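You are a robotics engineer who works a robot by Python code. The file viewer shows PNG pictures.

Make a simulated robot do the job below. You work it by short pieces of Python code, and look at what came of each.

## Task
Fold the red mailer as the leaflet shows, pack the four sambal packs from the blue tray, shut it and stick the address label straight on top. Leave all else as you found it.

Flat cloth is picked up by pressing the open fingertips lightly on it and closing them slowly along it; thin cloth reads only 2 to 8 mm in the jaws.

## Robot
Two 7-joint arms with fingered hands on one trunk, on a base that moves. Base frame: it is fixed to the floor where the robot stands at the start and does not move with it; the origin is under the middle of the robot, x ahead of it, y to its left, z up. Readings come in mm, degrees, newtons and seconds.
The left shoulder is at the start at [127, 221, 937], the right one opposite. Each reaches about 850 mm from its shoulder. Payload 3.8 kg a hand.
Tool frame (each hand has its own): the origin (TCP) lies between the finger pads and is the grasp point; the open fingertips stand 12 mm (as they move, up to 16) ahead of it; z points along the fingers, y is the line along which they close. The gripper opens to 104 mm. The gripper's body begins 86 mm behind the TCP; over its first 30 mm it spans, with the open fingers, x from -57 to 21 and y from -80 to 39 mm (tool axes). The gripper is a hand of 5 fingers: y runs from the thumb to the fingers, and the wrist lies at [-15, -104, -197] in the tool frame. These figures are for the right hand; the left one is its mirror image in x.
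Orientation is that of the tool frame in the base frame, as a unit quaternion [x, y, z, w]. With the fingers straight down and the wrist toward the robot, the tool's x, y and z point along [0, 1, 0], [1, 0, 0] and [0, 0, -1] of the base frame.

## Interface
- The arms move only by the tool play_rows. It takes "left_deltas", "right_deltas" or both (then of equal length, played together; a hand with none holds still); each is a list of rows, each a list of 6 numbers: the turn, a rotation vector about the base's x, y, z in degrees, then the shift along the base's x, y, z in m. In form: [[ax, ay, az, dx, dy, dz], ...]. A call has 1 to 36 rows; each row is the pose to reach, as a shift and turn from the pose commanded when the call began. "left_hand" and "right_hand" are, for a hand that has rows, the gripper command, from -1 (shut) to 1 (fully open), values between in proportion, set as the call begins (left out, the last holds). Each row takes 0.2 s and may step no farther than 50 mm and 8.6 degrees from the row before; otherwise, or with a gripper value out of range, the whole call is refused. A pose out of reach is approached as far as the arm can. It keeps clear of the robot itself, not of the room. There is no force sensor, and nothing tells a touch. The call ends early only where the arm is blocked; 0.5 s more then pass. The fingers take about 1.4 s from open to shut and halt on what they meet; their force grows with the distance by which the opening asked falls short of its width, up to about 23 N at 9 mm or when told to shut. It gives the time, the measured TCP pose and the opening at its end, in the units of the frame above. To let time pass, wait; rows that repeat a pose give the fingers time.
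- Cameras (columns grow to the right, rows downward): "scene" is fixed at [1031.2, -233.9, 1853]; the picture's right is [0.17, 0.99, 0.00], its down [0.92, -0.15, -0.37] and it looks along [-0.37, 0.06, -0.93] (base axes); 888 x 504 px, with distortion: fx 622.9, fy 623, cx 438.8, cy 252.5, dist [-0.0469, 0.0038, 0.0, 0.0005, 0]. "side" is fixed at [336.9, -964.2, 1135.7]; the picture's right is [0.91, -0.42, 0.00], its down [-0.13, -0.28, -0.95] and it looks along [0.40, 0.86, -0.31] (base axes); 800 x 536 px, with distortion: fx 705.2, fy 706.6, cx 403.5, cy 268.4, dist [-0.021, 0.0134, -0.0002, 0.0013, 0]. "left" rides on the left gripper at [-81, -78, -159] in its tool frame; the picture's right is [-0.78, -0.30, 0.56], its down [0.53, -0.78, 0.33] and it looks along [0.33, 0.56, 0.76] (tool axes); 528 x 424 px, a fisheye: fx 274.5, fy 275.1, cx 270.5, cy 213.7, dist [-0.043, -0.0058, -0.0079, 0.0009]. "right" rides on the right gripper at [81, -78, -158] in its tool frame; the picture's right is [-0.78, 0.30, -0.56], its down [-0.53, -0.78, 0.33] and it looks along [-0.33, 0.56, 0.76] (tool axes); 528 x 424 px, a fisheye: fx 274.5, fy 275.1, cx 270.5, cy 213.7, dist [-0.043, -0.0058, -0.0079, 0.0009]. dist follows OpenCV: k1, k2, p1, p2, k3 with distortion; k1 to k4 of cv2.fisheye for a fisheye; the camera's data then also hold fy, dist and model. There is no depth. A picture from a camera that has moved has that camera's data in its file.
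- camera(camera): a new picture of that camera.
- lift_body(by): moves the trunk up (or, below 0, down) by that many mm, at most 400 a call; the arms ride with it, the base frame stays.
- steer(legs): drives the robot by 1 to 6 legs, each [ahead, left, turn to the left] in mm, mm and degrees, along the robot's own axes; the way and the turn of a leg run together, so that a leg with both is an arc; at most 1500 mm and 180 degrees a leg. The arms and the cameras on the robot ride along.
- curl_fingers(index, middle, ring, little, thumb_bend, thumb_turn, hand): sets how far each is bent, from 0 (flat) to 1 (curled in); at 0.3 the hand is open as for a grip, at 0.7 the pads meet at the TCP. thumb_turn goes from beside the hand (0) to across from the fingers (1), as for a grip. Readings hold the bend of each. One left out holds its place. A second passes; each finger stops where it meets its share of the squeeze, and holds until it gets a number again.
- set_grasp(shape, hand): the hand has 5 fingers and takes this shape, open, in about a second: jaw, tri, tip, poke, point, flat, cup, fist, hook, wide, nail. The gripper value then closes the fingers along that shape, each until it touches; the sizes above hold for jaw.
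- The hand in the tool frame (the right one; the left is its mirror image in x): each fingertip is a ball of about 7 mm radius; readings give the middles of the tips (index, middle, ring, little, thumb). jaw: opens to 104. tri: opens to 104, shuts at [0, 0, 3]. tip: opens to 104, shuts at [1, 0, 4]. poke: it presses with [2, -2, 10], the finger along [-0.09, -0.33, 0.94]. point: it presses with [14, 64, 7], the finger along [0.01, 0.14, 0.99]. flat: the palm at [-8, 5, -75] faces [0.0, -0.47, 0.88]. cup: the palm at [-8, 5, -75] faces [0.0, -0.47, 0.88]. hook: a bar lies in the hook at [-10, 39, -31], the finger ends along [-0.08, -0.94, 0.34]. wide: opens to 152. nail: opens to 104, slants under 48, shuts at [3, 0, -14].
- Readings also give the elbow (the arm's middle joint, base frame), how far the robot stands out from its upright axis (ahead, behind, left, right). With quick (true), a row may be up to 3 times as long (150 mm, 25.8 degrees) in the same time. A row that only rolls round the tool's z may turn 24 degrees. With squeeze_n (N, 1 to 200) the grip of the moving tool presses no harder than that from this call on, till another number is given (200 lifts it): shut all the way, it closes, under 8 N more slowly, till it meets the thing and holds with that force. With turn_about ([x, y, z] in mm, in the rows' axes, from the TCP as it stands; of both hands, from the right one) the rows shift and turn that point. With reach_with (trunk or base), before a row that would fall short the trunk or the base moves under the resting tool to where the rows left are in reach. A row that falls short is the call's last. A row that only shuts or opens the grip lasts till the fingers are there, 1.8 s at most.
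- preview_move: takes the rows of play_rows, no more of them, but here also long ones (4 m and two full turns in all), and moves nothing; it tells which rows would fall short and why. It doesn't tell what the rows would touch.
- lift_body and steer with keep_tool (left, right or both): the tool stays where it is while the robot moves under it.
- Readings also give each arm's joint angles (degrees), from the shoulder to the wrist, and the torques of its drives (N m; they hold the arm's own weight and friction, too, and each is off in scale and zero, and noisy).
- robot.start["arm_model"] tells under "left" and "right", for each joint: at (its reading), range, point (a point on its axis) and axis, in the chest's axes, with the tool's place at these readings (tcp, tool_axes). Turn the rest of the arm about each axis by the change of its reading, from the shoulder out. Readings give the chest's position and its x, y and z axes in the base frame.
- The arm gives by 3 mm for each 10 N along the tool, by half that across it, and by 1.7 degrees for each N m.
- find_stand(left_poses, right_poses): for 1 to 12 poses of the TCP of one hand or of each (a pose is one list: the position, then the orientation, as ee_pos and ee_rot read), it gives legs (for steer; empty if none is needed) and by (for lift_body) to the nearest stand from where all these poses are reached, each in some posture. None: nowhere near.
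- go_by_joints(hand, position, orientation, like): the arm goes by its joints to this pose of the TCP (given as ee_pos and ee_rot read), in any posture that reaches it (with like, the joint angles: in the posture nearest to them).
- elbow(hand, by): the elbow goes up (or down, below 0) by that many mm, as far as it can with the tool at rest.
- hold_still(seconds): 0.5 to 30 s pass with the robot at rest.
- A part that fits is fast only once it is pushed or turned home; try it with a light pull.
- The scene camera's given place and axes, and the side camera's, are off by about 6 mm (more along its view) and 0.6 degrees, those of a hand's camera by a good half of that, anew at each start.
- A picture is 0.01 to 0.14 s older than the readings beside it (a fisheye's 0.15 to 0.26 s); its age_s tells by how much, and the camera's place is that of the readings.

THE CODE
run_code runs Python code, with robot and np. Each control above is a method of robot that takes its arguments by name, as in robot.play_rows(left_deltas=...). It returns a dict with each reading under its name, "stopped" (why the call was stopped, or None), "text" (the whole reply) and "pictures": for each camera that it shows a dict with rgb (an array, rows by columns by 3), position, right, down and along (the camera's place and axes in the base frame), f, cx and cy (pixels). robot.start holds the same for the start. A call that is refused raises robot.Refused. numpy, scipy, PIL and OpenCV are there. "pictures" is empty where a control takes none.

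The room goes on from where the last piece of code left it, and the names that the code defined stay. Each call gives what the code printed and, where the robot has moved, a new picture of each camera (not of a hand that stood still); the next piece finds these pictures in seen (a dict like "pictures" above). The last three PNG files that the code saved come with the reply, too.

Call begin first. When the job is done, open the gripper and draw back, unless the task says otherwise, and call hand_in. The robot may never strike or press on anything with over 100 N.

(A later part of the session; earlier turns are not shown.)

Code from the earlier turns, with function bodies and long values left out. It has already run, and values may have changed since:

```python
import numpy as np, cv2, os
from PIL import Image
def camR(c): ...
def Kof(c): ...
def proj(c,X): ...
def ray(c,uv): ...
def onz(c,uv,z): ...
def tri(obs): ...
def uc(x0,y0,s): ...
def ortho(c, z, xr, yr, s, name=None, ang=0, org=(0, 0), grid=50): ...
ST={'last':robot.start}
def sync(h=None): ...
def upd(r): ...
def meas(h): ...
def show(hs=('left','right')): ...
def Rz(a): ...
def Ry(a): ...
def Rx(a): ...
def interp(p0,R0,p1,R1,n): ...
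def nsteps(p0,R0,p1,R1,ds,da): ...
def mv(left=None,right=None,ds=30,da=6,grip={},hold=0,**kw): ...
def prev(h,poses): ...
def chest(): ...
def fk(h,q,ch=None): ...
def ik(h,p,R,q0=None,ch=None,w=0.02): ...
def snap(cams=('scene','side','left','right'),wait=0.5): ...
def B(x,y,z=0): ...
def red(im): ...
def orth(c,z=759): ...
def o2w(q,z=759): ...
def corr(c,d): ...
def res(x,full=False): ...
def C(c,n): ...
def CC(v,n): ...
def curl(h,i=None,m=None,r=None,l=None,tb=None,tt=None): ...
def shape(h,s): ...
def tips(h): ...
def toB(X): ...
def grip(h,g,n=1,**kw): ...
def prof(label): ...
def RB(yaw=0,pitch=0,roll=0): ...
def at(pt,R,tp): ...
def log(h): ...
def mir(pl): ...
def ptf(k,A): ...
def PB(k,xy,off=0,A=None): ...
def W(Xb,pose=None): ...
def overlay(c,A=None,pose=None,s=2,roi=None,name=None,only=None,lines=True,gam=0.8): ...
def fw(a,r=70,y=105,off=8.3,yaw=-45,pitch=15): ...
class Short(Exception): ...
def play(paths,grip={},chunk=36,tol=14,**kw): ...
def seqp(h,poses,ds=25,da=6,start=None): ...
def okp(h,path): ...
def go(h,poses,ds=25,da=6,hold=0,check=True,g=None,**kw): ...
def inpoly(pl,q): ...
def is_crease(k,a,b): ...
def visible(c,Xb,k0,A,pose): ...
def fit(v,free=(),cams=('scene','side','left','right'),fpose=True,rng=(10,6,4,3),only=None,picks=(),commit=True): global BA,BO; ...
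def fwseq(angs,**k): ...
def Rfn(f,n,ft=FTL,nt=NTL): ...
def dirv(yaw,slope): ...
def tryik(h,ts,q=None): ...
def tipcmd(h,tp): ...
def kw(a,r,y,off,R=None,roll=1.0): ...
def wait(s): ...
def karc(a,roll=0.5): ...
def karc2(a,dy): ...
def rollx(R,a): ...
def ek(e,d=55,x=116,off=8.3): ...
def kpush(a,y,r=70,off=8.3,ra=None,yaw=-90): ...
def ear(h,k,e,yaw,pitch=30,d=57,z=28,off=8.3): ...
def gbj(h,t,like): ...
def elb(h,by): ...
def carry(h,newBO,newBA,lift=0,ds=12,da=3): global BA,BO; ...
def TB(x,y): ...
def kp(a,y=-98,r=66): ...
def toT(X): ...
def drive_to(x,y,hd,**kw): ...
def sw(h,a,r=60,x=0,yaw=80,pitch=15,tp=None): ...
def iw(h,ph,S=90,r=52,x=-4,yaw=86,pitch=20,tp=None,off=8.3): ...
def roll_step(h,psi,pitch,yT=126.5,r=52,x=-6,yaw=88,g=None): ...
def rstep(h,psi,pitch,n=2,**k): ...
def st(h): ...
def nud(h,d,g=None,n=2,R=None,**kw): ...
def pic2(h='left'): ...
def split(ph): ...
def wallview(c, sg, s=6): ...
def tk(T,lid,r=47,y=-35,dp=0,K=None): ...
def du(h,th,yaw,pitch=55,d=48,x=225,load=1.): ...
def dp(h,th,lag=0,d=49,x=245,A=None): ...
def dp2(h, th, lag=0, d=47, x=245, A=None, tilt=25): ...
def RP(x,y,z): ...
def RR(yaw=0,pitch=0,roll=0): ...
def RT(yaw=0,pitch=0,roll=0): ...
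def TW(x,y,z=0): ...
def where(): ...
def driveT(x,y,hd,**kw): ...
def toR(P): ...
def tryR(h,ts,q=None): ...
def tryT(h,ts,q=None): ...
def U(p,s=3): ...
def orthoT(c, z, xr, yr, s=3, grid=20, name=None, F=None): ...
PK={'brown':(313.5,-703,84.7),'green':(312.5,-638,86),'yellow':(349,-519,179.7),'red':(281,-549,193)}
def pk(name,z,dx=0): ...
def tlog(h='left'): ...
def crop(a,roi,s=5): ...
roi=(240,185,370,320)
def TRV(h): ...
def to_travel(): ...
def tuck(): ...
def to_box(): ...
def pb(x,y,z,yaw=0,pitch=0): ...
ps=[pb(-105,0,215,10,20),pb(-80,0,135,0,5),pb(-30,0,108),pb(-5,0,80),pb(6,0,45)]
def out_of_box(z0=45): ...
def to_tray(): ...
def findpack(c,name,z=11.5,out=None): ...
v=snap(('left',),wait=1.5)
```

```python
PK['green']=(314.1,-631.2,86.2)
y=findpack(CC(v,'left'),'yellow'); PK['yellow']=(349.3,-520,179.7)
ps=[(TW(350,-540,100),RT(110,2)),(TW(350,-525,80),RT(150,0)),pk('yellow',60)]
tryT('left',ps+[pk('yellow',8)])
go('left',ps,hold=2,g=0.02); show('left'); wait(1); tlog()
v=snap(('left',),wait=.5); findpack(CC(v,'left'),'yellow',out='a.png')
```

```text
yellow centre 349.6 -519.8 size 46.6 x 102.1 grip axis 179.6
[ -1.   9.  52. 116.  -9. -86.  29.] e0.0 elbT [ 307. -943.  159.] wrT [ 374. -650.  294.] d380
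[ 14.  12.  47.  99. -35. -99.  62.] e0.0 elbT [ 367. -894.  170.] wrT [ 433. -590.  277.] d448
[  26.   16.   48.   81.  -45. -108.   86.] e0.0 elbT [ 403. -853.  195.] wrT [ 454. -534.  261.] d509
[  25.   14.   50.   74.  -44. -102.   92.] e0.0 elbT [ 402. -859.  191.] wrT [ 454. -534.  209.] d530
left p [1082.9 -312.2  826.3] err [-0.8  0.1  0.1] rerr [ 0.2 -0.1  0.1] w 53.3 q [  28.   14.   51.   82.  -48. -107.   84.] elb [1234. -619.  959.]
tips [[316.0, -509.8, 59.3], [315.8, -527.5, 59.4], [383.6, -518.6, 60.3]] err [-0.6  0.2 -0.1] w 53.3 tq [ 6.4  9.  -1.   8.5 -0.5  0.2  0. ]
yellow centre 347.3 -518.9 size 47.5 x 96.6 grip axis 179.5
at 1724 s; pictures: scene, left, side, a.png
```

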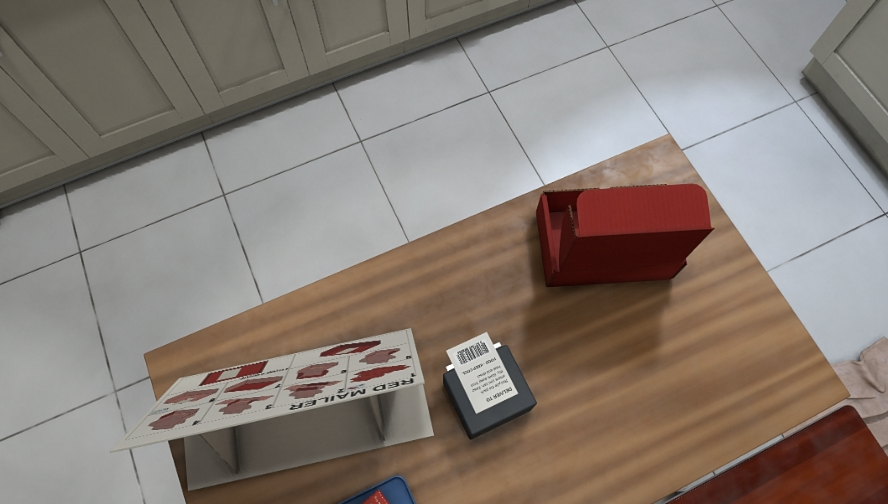

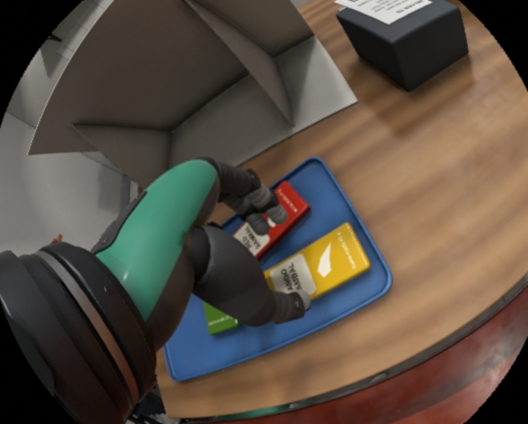

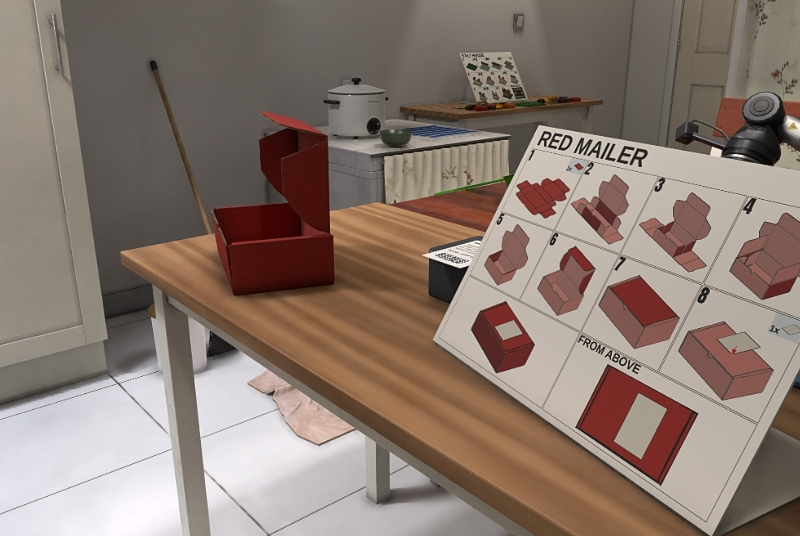

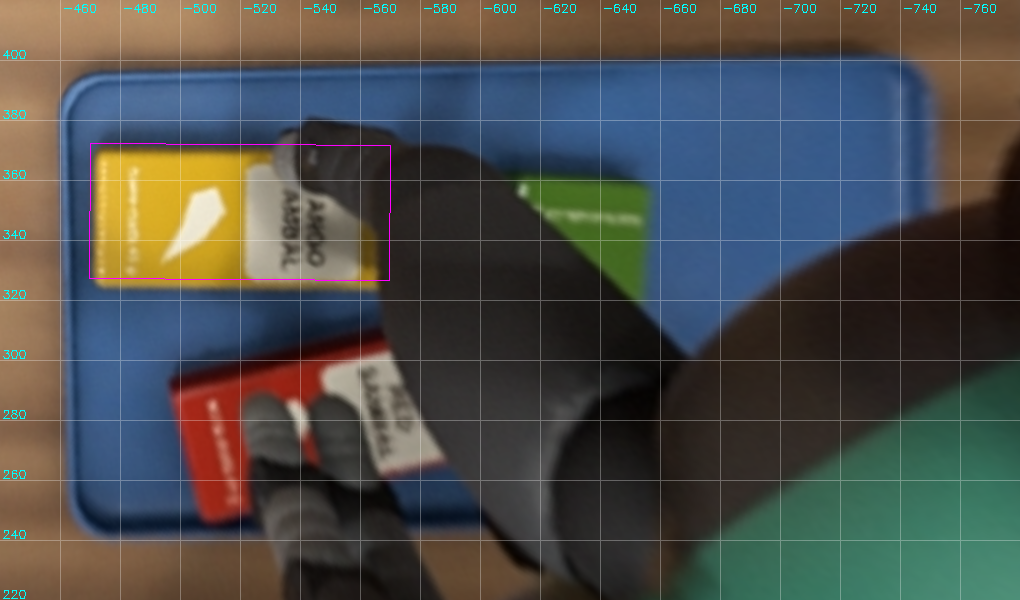

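```python
def pick(name,zs=(14,10,8.5)):
    go('left',[pk(name,25)],ds=12,hold=2); wait(.5); tlog()
    for z in zs:
        go('left',[pk(name,z)],ds=5,hold=2); wait(.3); print(z,end=' '); tlog()
    grip('left',-1,n=4,squeeze_n=10); wait(.5); tlog()
    go('left',[pk(name,35)],ds=6,hold=2); wait(.5); tlog()
    v=snap(('left',),wait=.5); return v['left']['rgb']
PK['yellow']=(349.0,-520.5,179.7)
b0=pick('yellow')
wait(6); b1=snap(('left',),wait=.5)['left']['rgb']
Image.fromarray((255*(np.hstack([crop(b0,roi),crop(b1,roi)])/255.)**.7).astype(np.uint8)).save('a.png')
```

```text
tips [[316.4, -512.0, 25.3], [316.3, -529.7, 25.4], [384.0, -520.8, 26.3]] err [ 0.2 -1.5  0.9] w 53.3 tq [ 6.   8.7 -0.8  8.7 -0.6  0.1 -0. ]
14 tips [[315.7, -510.4, 13.7], [315.5, -528.1, 13.8], [383.3, -519.2, 14.7]] err [-0.5  0.   0.3] w 53.3 tq [ 6.2  8.9 -1.   8.4 -0.6  0.1 -0. ]
10 tips [[313.5, -509.0, 9.4], [313.3, -526.7, 9.5], [381.1, -517.8, 10.4]] err [-2.7  1.4  0. ] w 53.3 tq [ 6.2  8.6 -0.7  9.  -0.6  0.1 -0.1]
8.5 tips [[315.0, -510.2, 9.6], [314.9, -527.9, 9.7], [382.6, -519.0, 10.6]] err [-1.2  0.2  1.7] w 53.3 tq [ 5.4  7.8 -0.6  8.1 -0.4  0.   0. ]
tips [[320.9, -510.0, 10.3], [320.2, -527.2, 10.1], [376.6, -519.0, 11.2]] err [-1.3  0.2  1.6] w 41.2 tq [ 5.6  7.8 -0.8  8.2 -0.4  0.  -0.1]
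tips [[321.3, -509.7, 34.5], [320.9, -526.2, 34.8], [377.3, -517.9, 35.9]] err [-0.6  1.3 -0.2] w 41.5 tq [ 5.9  9.2 -0.9  8.2 -0.6  0.2  0.1]
at 1741 s; pictures: scene, left, side, a.png
```

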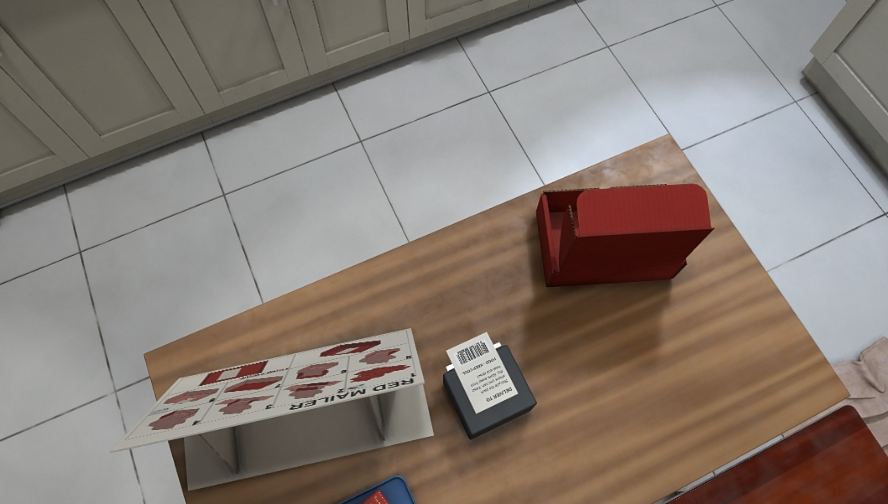

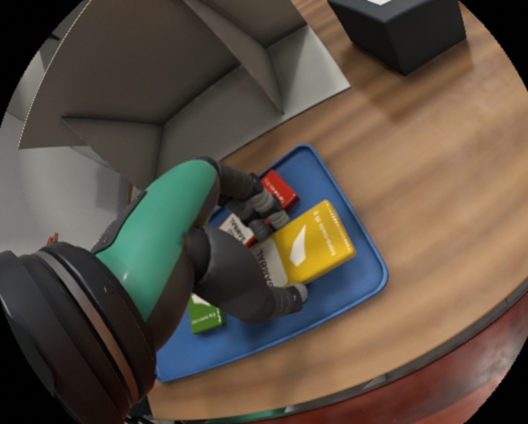

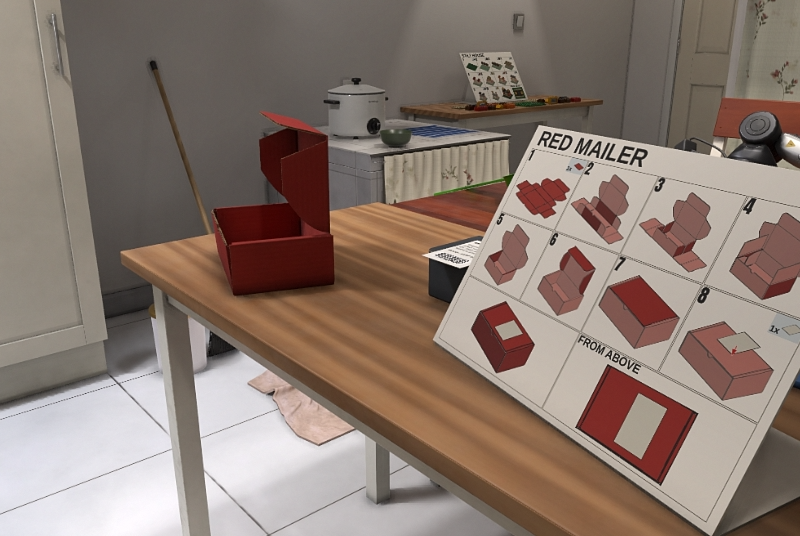

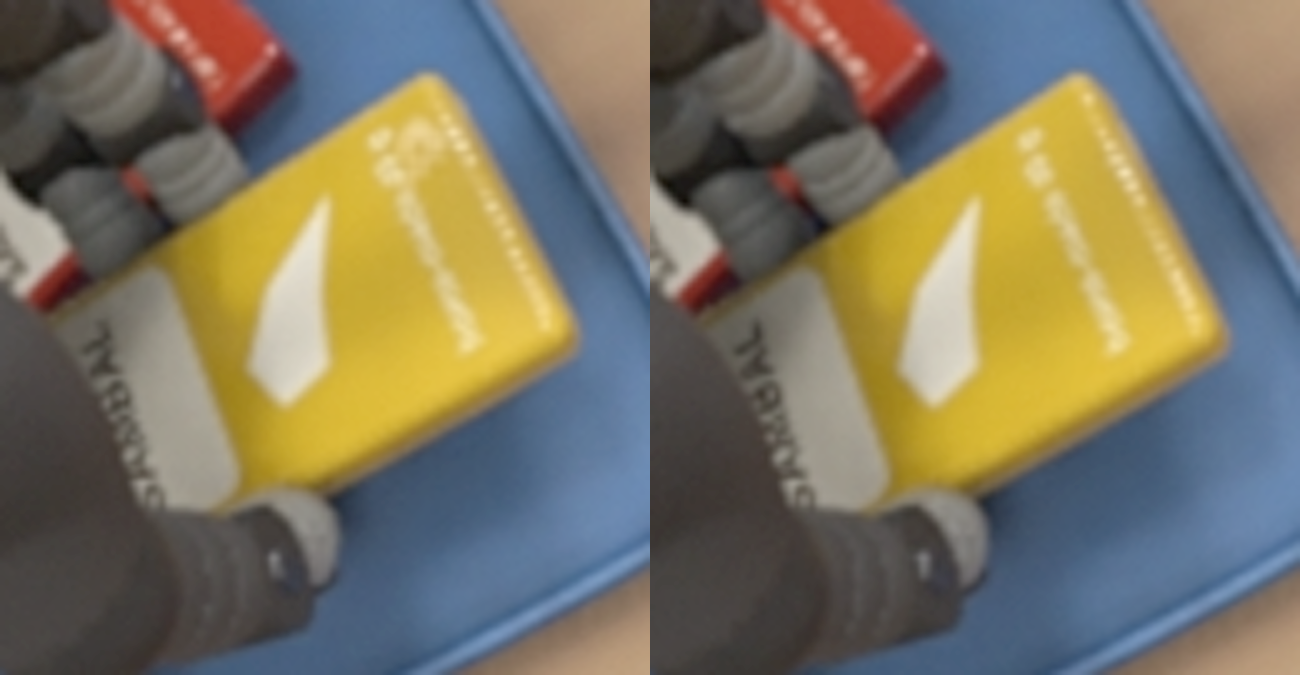

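```python
go('left',[pk('yellow',60),(TW(350,-525,80),RT(150,0)),(TW(360,-560,100),RT(110,2))],ds=15,da=5)
to_travel(); tuck(); to_box(); tlog()
assert ST['last']['left_gripper_width']>36
v=snap(); fit(v,[],rng=(16,12,8,5))
go('left',[pb(-105,0,215,10,20)],ds=18,da=5,hold=1)
v=snap(('left',)); c=CC(v,'left')
def orthoB(c,z,name=None,xr=(-90,90),yr=(-130,130),s=4): return orthoT(c,z,xr,yr,s,grid=20,name=name,F=W)
orthoB(c,13,'a.png')
go('left',[pb(-80,0,135,0,5),pb(-30,0,108),pb(-5,0,80),pb(6,0,45)],ds=18,da=5,hold=1)
v=snap(('left',)); overlay(CC(v,'left'),s=2,name='b.png',only=['base','F','K'],gam=.6)
```

```text
left p [1590.5 -441.4 1071. ] err [-0.4  1.   1. ] rerr [ 0.2 -0.4  0. ] w 38.8 q [ 14.  26.  -9. 133.   6. -61.  23.] elb [1176. -637.  952.]
elb [109. 345. 952.] [ 106. -289.  928.]
robot T [  430. -1210.] hd T 29.7 chest z 1210.0 out [582.0, 361.0, 412.0, 350.0]
left p [1590.6 -441.2 1070.5] err [-0.3  1.2  0.5] rerr [ 0.2 -0.2  0.1] w 38.9 q [ 12.   9.  -3. 133.   6. -62.   6.] elb [1231. -696.  922.]
elb [106. 265. 922.]
robot T [  430. -1210.] hd T 29.7 chest z 1208.7 out [582.0, 361.0, 354.0, 350.0]
[1344.0, -955.5, 14.6]
robot T [  432. -1207.] hd T -0.6 chest z 1208.3 out [582.0, 369.0, 319.0, 350.0]
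[253.4, -1259.1, 14.6]
robot T [ -700. -1214.] hd T -0.6 chest z 1208.9 out [582.0, 326.0, 319.0, 350.0]
[-40.6, -194.3, 14.6]
robot T [-705. -110.] hd T -0.6 chest z 1208.4 out [582.0, 327.0, 350.0, 350.0]
[58.7, -167.2, 14.7]
robot T [-602. -110.] hd T -0.5 chest z 1209.2 out [583.0, 391.0, 350.0, 350.0]
tips [[-38.3, 57.7, 322.6], [-36.4, 76.3, 323.0], [-80.7, 71.5, 287.5]] err [0. 0. 0.] w 39.8 tq [ 6.3 -0.2  2.8  7.8 -0.   1.4  0. ]
fit: d [0.  0.4] BO [612.1 147.9] BA -6.2 {} {} med 0.86
at 1779 s; pictures: scene, right, left, side, a.png, b.png
```

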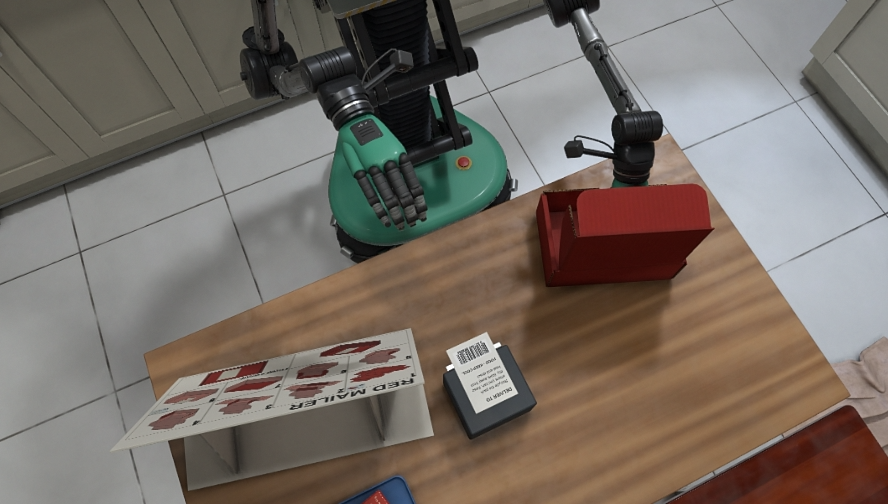

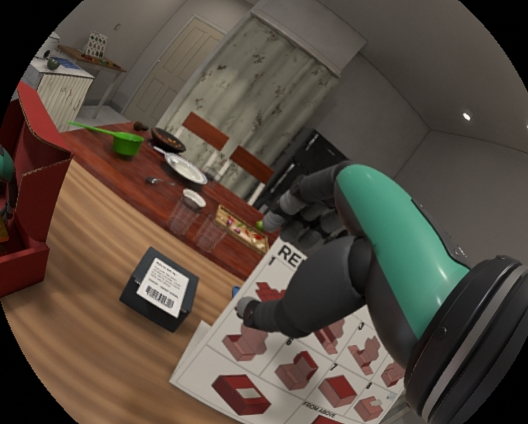

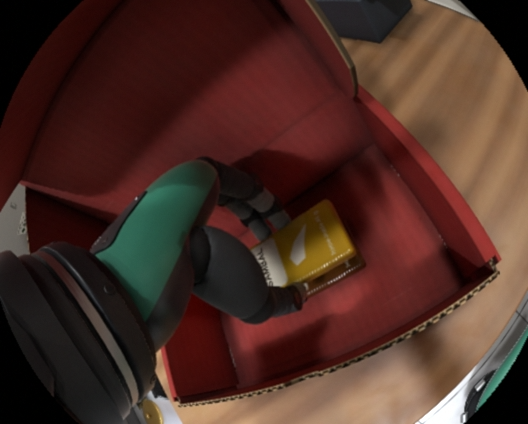

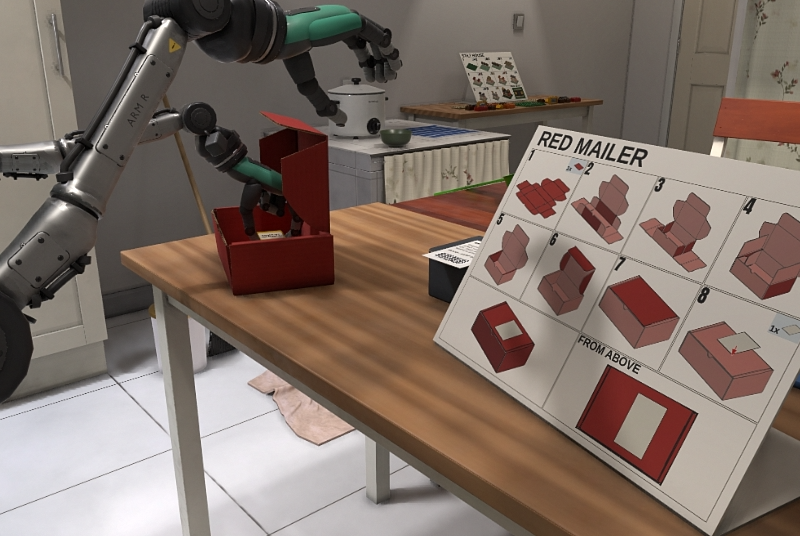

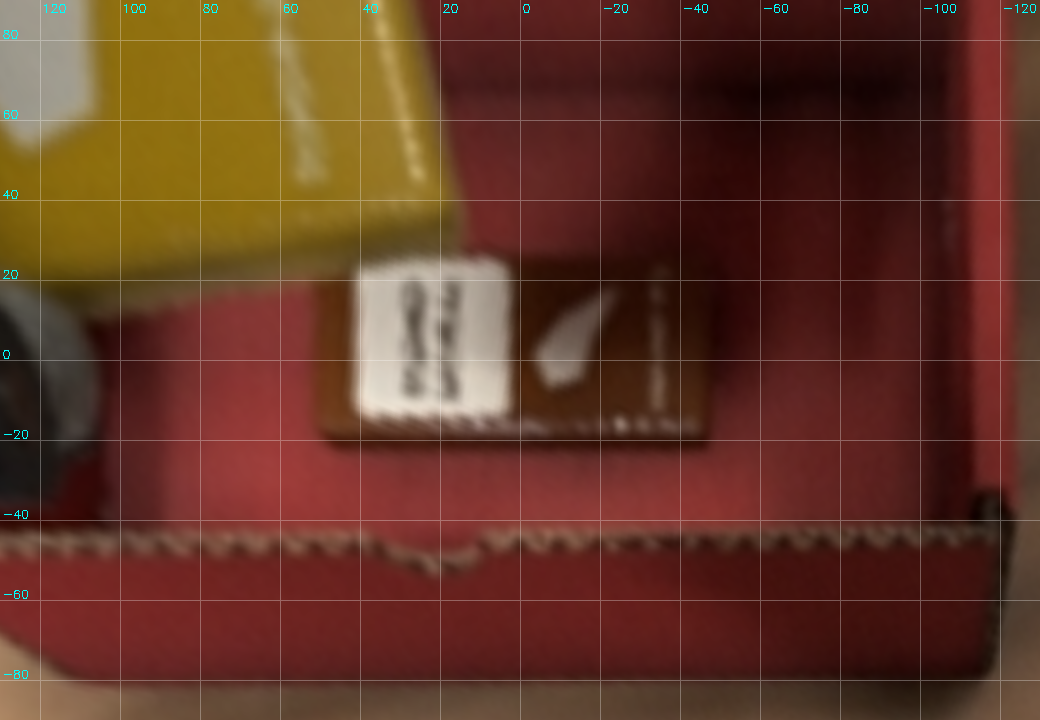

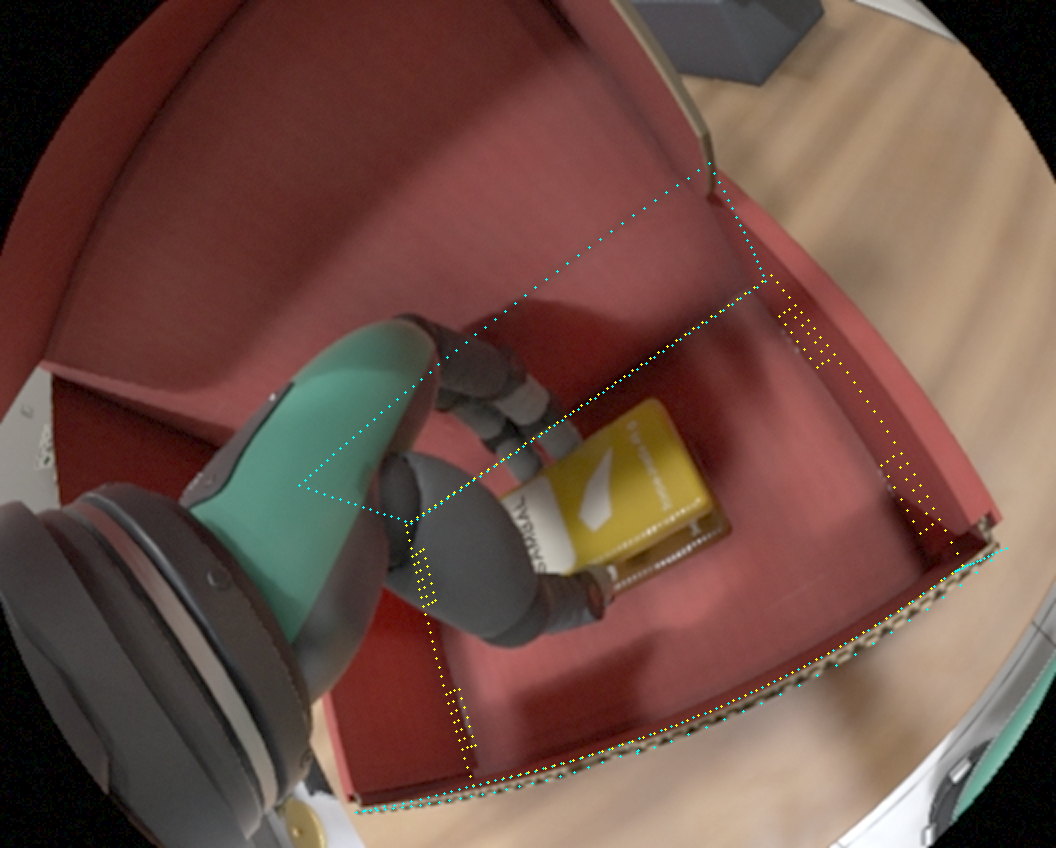

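```python
def place(zs,x=6,y=2):
    for z in zs:
        go('left',[pb(x,y,z)],ds=5,hold=2); wait(.3); log('left')
    grip('left',0.05,n=4); wait(.5); print(ST['last']['left_gripper_width'])
    out_of_box(zs[-1]+22)
    v=snap(); fit(v,[],rng=(10,6,4))
    overlay(CC(v,'left'),s=4,roi=(250,170,480,360),name='b.png',lines=False,gam=.6)
place((30,24,21.5))
to_tray()
v=snap(('left',),wait=1.5); g=findpack(CC(v,'left'),'red',z=13.5,out='a.png'); findpack(CC(v,'left'),'green',z=13.5)
```

```text
cmd [ 6.   0.5 33.7] err [ 0.5  1.3 -0.4] tipz [ 30.2  29.2  98.2 103.5  30. ] ft [ -8.1  26.8   3.2   8.9  26.7   4.1  -0.7 -28.    3.3] tq [10.4  0.4  4.3  9.8  0.1  0.9 -0. ]
cmd [ 6.   0.5 27.7] err [ 0.7  1.3 -0.7] tipz [23.5 22.9 91.9 97.2 23.9] ft [ -9.3  26.6   3.6   8.9  26.7   4.1  -0.7 -28.8   3.1] tq [10.2  0.3  4.5  9.7  0.1  0.9 -0.1]
cmd [ 6.   0.5 25.2] err [ 0.9  0.3 -1.1] tipz [20.6 20.  89.  94.3 21. ] ft [ -9.3  26.6   3.6   8.9  26.7   4.1  -0.7 -28.8   3.1] tq [10.3 -0.   4.9  9.8  0.1  0.9 -0. ]
54.1
fit: d [ 0.1 -0.1] BO [612.2 147.9] BA -6.0 {} {} med 0.66
left p [ 535.   154.8 1070.9] err [2.2 1.2 0.9] rerr [-0.1  0.1  0.1] w 54.1 q [ 13.   9.  -2. 132.   7. -63.   5.] elb [ 97. 115. 923.]
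elb [108. 263. 923.]
robot T [-602. -110.] hd T -0.5 chest z 1207.9 out [584.0, 391.0, 350.0, 350.0]
[-35.6, -196.2, 14.8]
robot T [-700. -113.] hd T -0.4 chest z 1208.6 out [583.0, 331.0, 349.0, 350.0]
[249.6, -1267.1, 14.6]
robot T [ -706. -1221.] hd T -0.6 chest z 1207.9 out [584.0, 329.0, 320.0, 350.0]
[1355.1, -956.7, 14.5]
robot T [  442. -1212.] hd T -0.7 chest z 1209.2 out [584.0, 363.0, 320.0, 350.0]
[1339.0, -956.2, 45.1]
robot T [  427. -1207.] hd T 29.9 chest z 1207.9 out [584.0, 365.0, 353.0, 350.0]
red centre 282.8 -549.4 size 46.1 x 99.0 grip axis 193.7
green centre 314.1 -630.5 size 46.1 x 98.5 grip axis 86.0
at 1822 s; pictures: scene, right, left, side, b.png, a.png
```

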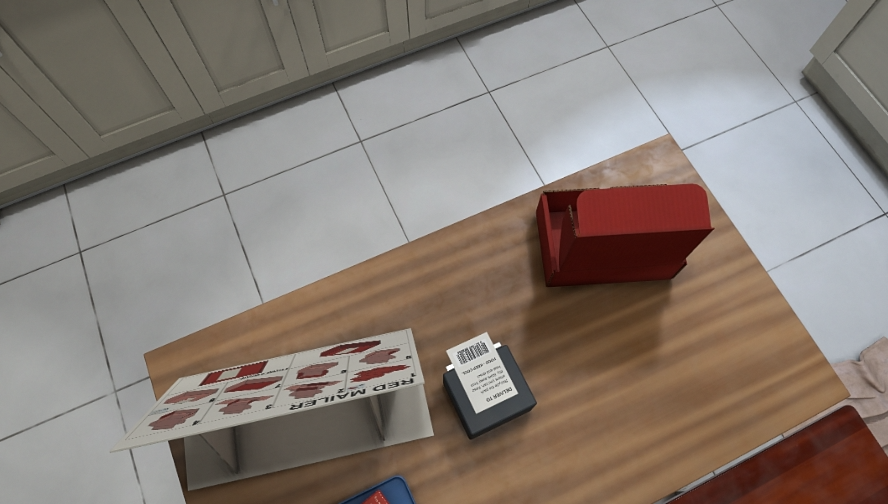

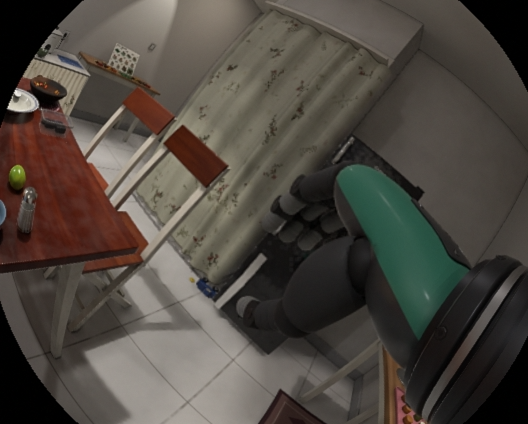

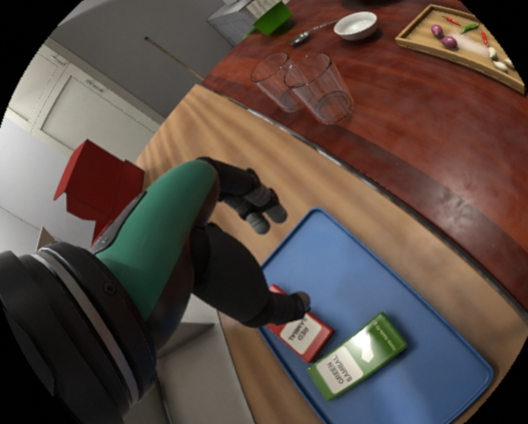

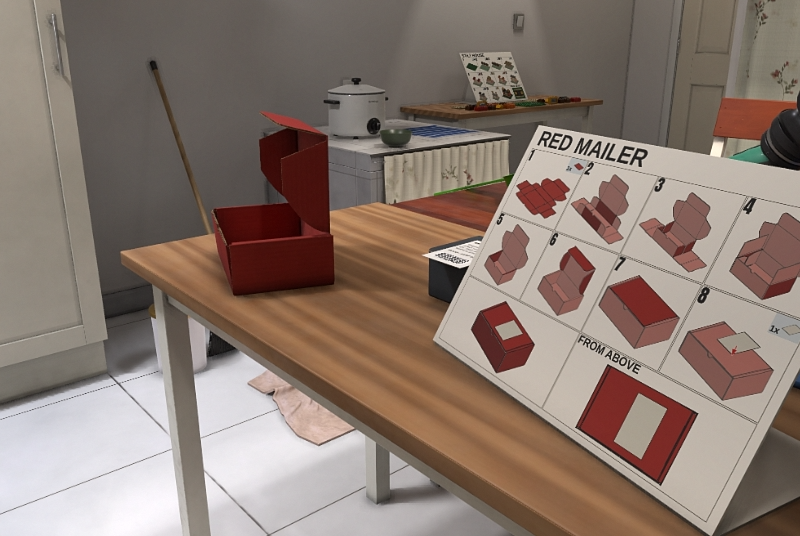

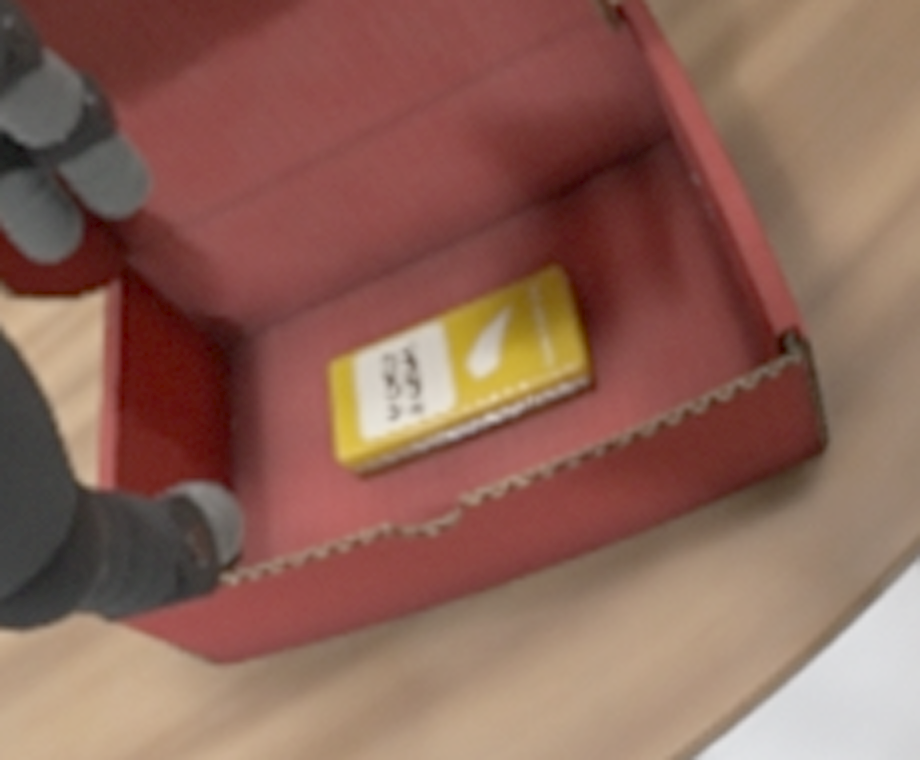

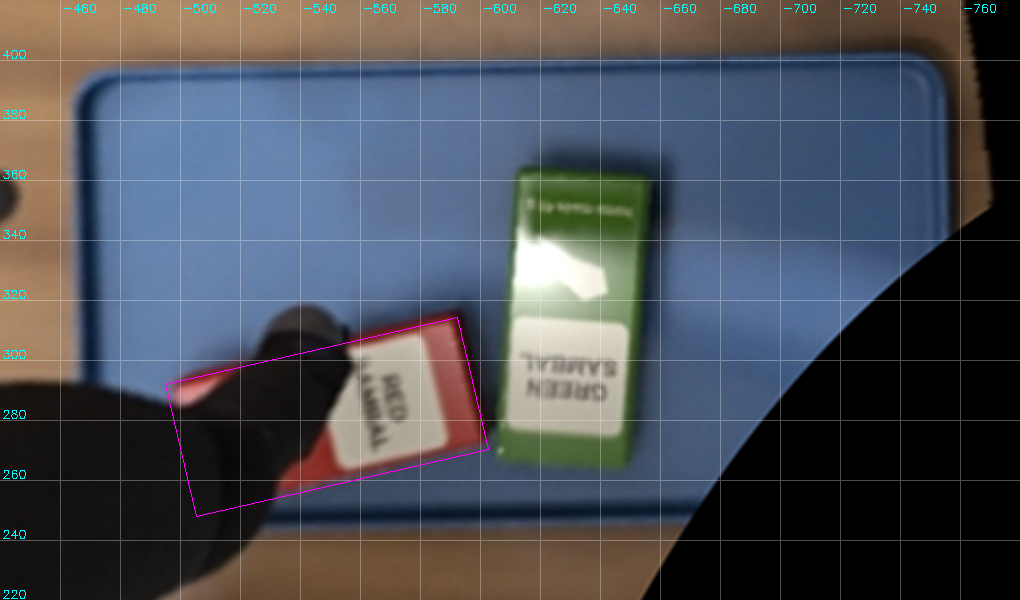

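```python
PK['red']=(282.0,-549.6,193.4); PK['green']=(314.1,-631,86)
ps=[(TW(330,-545,100),RT(110,2)),(TW(310,-540,80),RT(155,0)),pk('red',55)]
tryT('left',ps+[pk('red',8)])
go('left',ps,hold=2,g=0.05); show('left'); wait(1); tlog()
for z in (28,20,16):
    go('left',[pk('red',z)],ds=8,hold=2); wait(.3); print(z,end=' '); tlog()
v=snap(('left',),wait=.5); overlay(CC(v,'left'),s=4,roi=(200,130,420,360),lines=False,name='a.png')
```

```text
[ -5.  11.  53. 117.  -5. -86.  31.] e0.0 elbT [ 280. -947.  161.] wrT [ 354. -655.  294.] d374
[   9.   13.   49.  102.  -31. -102.   65.] e0.0 elbT [ 338. -902.  165.] wrT [ 398. -598.  277.] d436
[  20.   17.   55.   85.  -43. -114.   92.] e0.0 elbT [ 370. -860.  185.] wrT [ 387. -538.  256.] d497
[  20.   15.   56.   79.  -42. -107.   97.] e0.0 elbT [ 372. -866.  181.] wrT [ 387. -538.  209.] d517
left p [1024.6 -360.4  821.6] err [-1.6 -1.7  0.4] rerr [-0.1  0.2  0.1] w 54.1 q [  27.   13.   60.   85.  -53. -109.   87.] elb [1227. -629.  952.]
tips [[244.1, -547.9, 56.0], [246.6, -564.6, 55.4], [314.1, -541.3, 56.7]] err [-2.  -1.3  0.6] w 54.1 tq [ 5.   8.9 -1.8  8.2 -0.5  0.1 -0. ]
28 tips [[244.7, -546.3, 28.4], [247.2, -563.0, 27.8], [314.8, -539.7, 29.1]] err [-1.3  0.3  0. ] w 54.1 tq [ 5.2  9.7 -1.4  8.1 -0.5  0.  -0. ]
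20 tips [[244.4, -546.2, 21.1], [246.9, -562.9, 20.5], [314.5, -539.7, 21.8]] err [-1.6  0.4  0.7] w 54.1 tq [ 4.8  8.9 -1.7  8.6 -0.6  0.  -0. ]
16 tips [[246.1, -547.0, 16.9], [248.6, -563.7, 16.3], [316.2, -540.4, 17.6]] err [ 0.  -0.4  0.5] w 54.1 tq [ 4.7  8.8 -1.6  8.7 -0.5  0.  -0.1]
at 1833 s; pictures: scene, left, side, a.png
```

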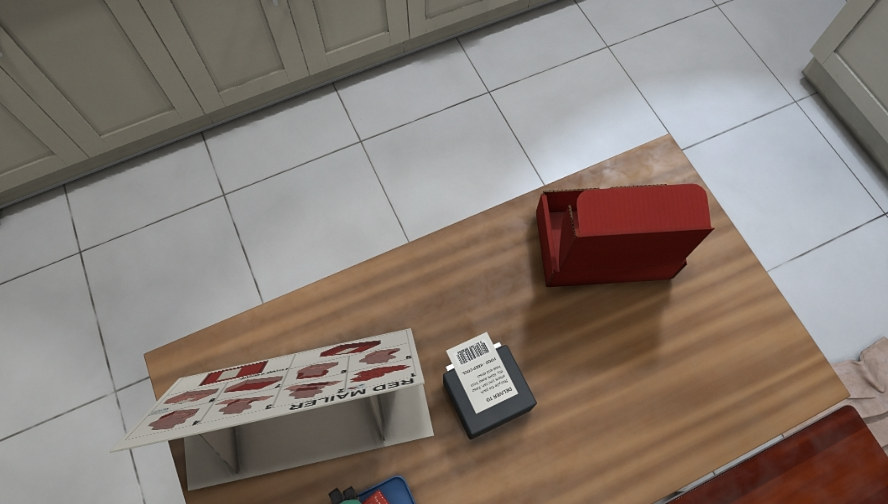

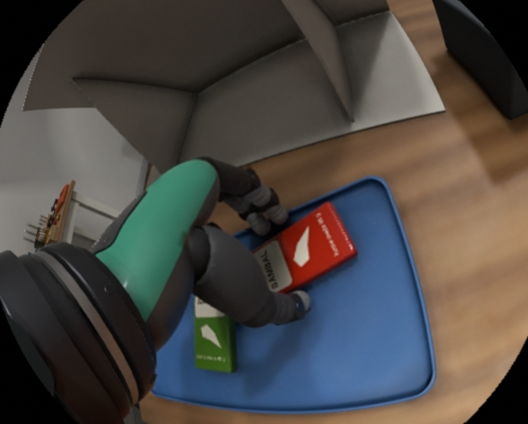

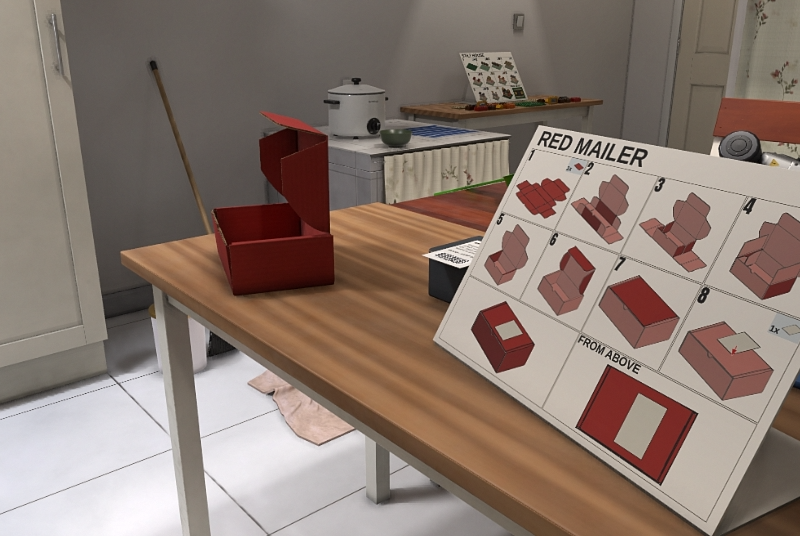

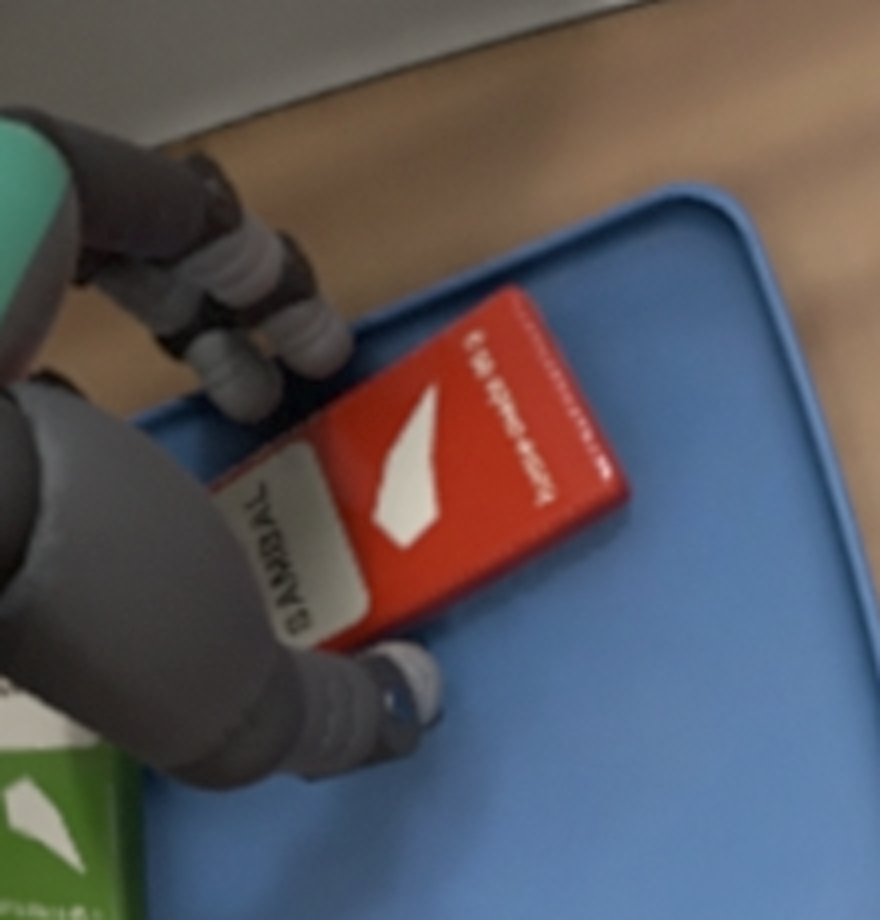

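```python
x0,y0,a=PK['red']; u=-np.array([np.cos(np.radians(a)),np.sin(np.radians(a))])
def pr(s,z): return at(TW(x0+u[0]*s,y0+u[1]*s,z),RT(a,0),[1.5,0,3.7])
go('left',[pr(7,15),pr(14,13.5),pr(24,12),pr(36,11.5),pr(30,11.5)],ds=4,hold=2); wait(.5); tlog()
PK['red']=(x0+u[0]*30,y0+u[1]*30,a)
v=snap(('left',),wait=.5); findpack(CC(v,'left'),'red',z=13.5,out='a.png')
overlay(CC(v,'left'),s=4,roi=(200,130,420,360),lines=False,name='b.png')
```

```text
tips [[274.9, -540.8, 11.7], [277.4, -557.5, 11.1], [345.0, -534.3, 12.4]] err [-0.3 -1.2 -0.2] w 54.7 tq [ 5.6  8.4 -1.8  8.3 -0.6  0.  -0. ]
red centre 307.9 -524.8 size 46.8 x 63.7 grip axis 190.0
at 1837 s; pictures: scene, left, side, a.png, b.png
```

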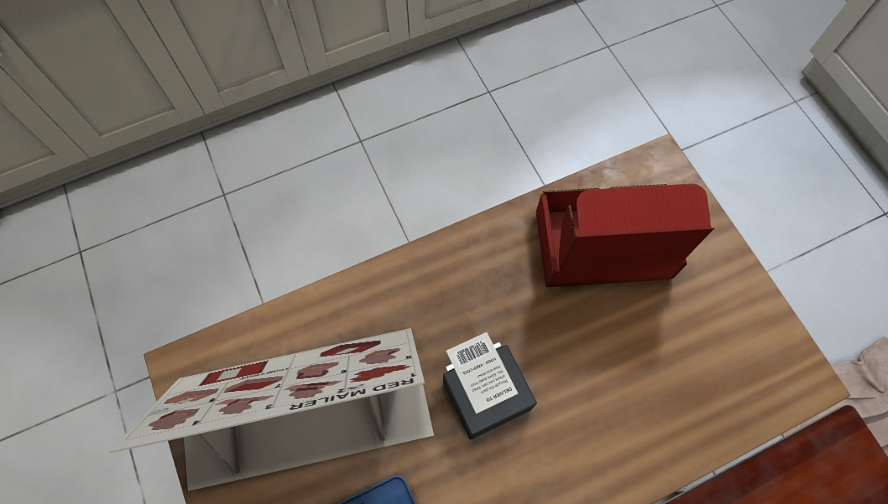

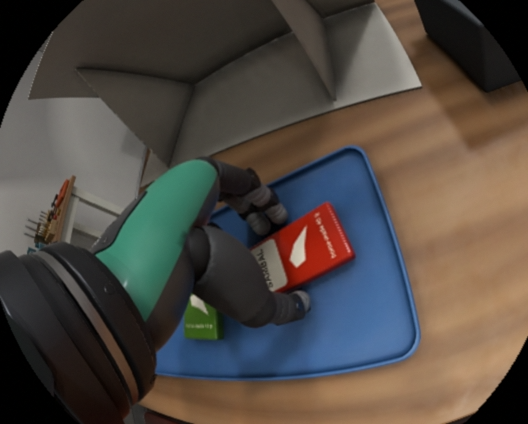

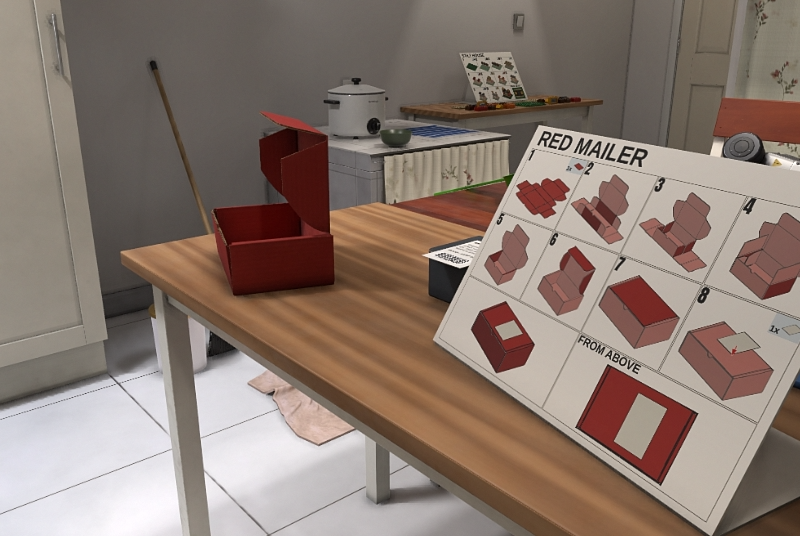

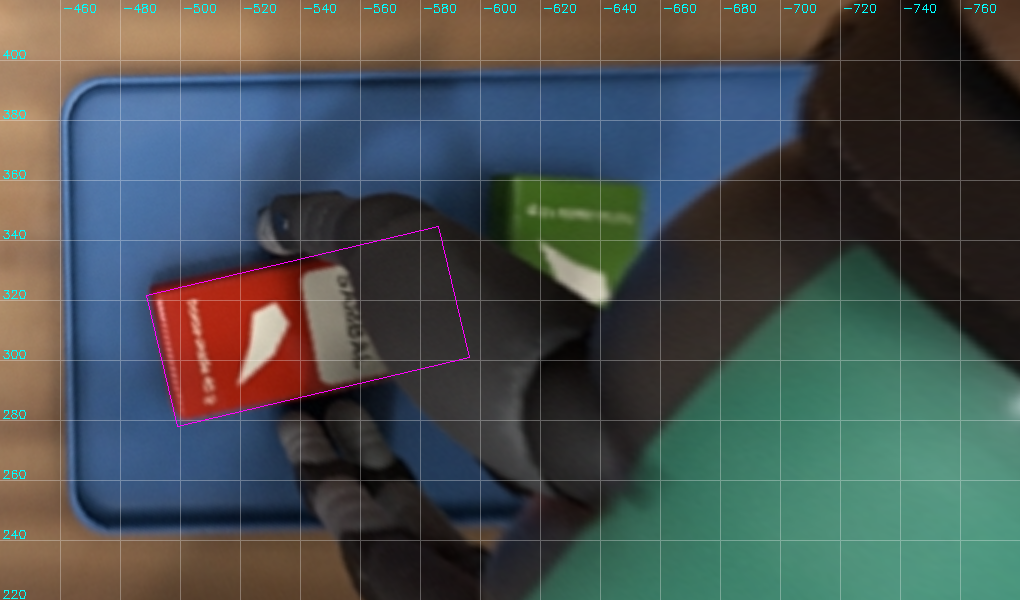

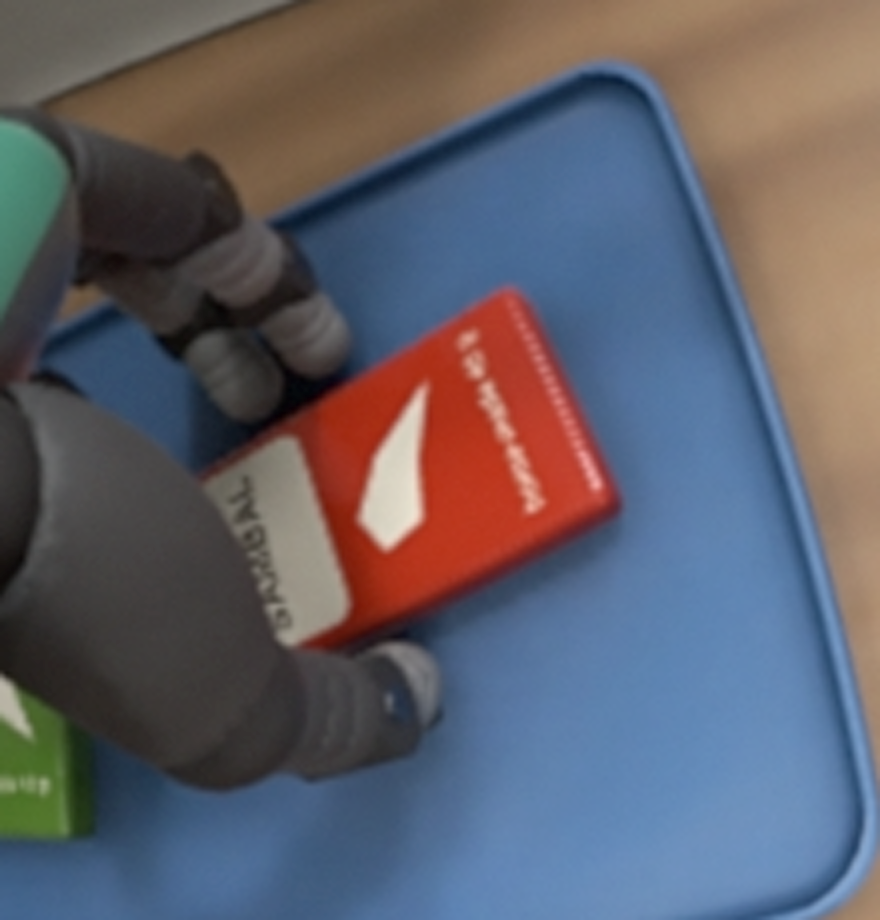

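```python
for z in (10,8.5):
    go('left',[pk('red',z)],ds=5,hold=2); wait(.3); print(z,end=' '); tlog()
grip('left',-1,n=4,squeeze_n=10); wait(.5); tlog()
go('left',[pk('red',35)],ds=6,hold=2); wait(.5); tlog()
b0=snap(('left',),wait=.5)['left']['rgb']
wait(6); b1=snap(('left',),wait=.5)['left']['rgb']
Image.fromarray((255*(np.hstack([crop(b0,roi),crop(b1,roi)])/255.)**.7).astype(np.uint8)).save('a.png')
```

```text
10 tips [[275.4, -540.2, 9.9], [277.9, -556.9, 9.3], [345.4, -533.7, 10.6]] err [ 0.2 -0.6 -0.5] w 54.7 tq [ 5.6  8.8 -1.8  8.6 -0.6 -0.  -0. ]
8.5 tips [[274.8, -538.9, 9.1], [278.7, -556.0, 9.4], [344.9, -531.9, 9.2]] err [-0.4  0.7  0.1] w 54.7 tq [ 5.5  7.9 -1.6  7.4 -0.5  0.1 -0. ]
tips [[284.2, -536.7, 8.1], [287.2, -554.4, 7.6], [340.7, -533.8, 9.0]] err [-0.3  0.6 -0.1] w 40.8 tq [ 4.7  7.8 -0.8  7.6 -0.4 -0.1 -0. ]
tips [[283.4, -536.3, 34.3], [286.5, -553.9, 33.8], [340.4, -533.1, 35.6]] err [-1.   1.  -0.4] w 40.0 tq [ 5.4  8.6 -1.9  8.6 -0.6  0.1 -0. ]
at 1850 s; pictures: scene, left, side, a.png
```

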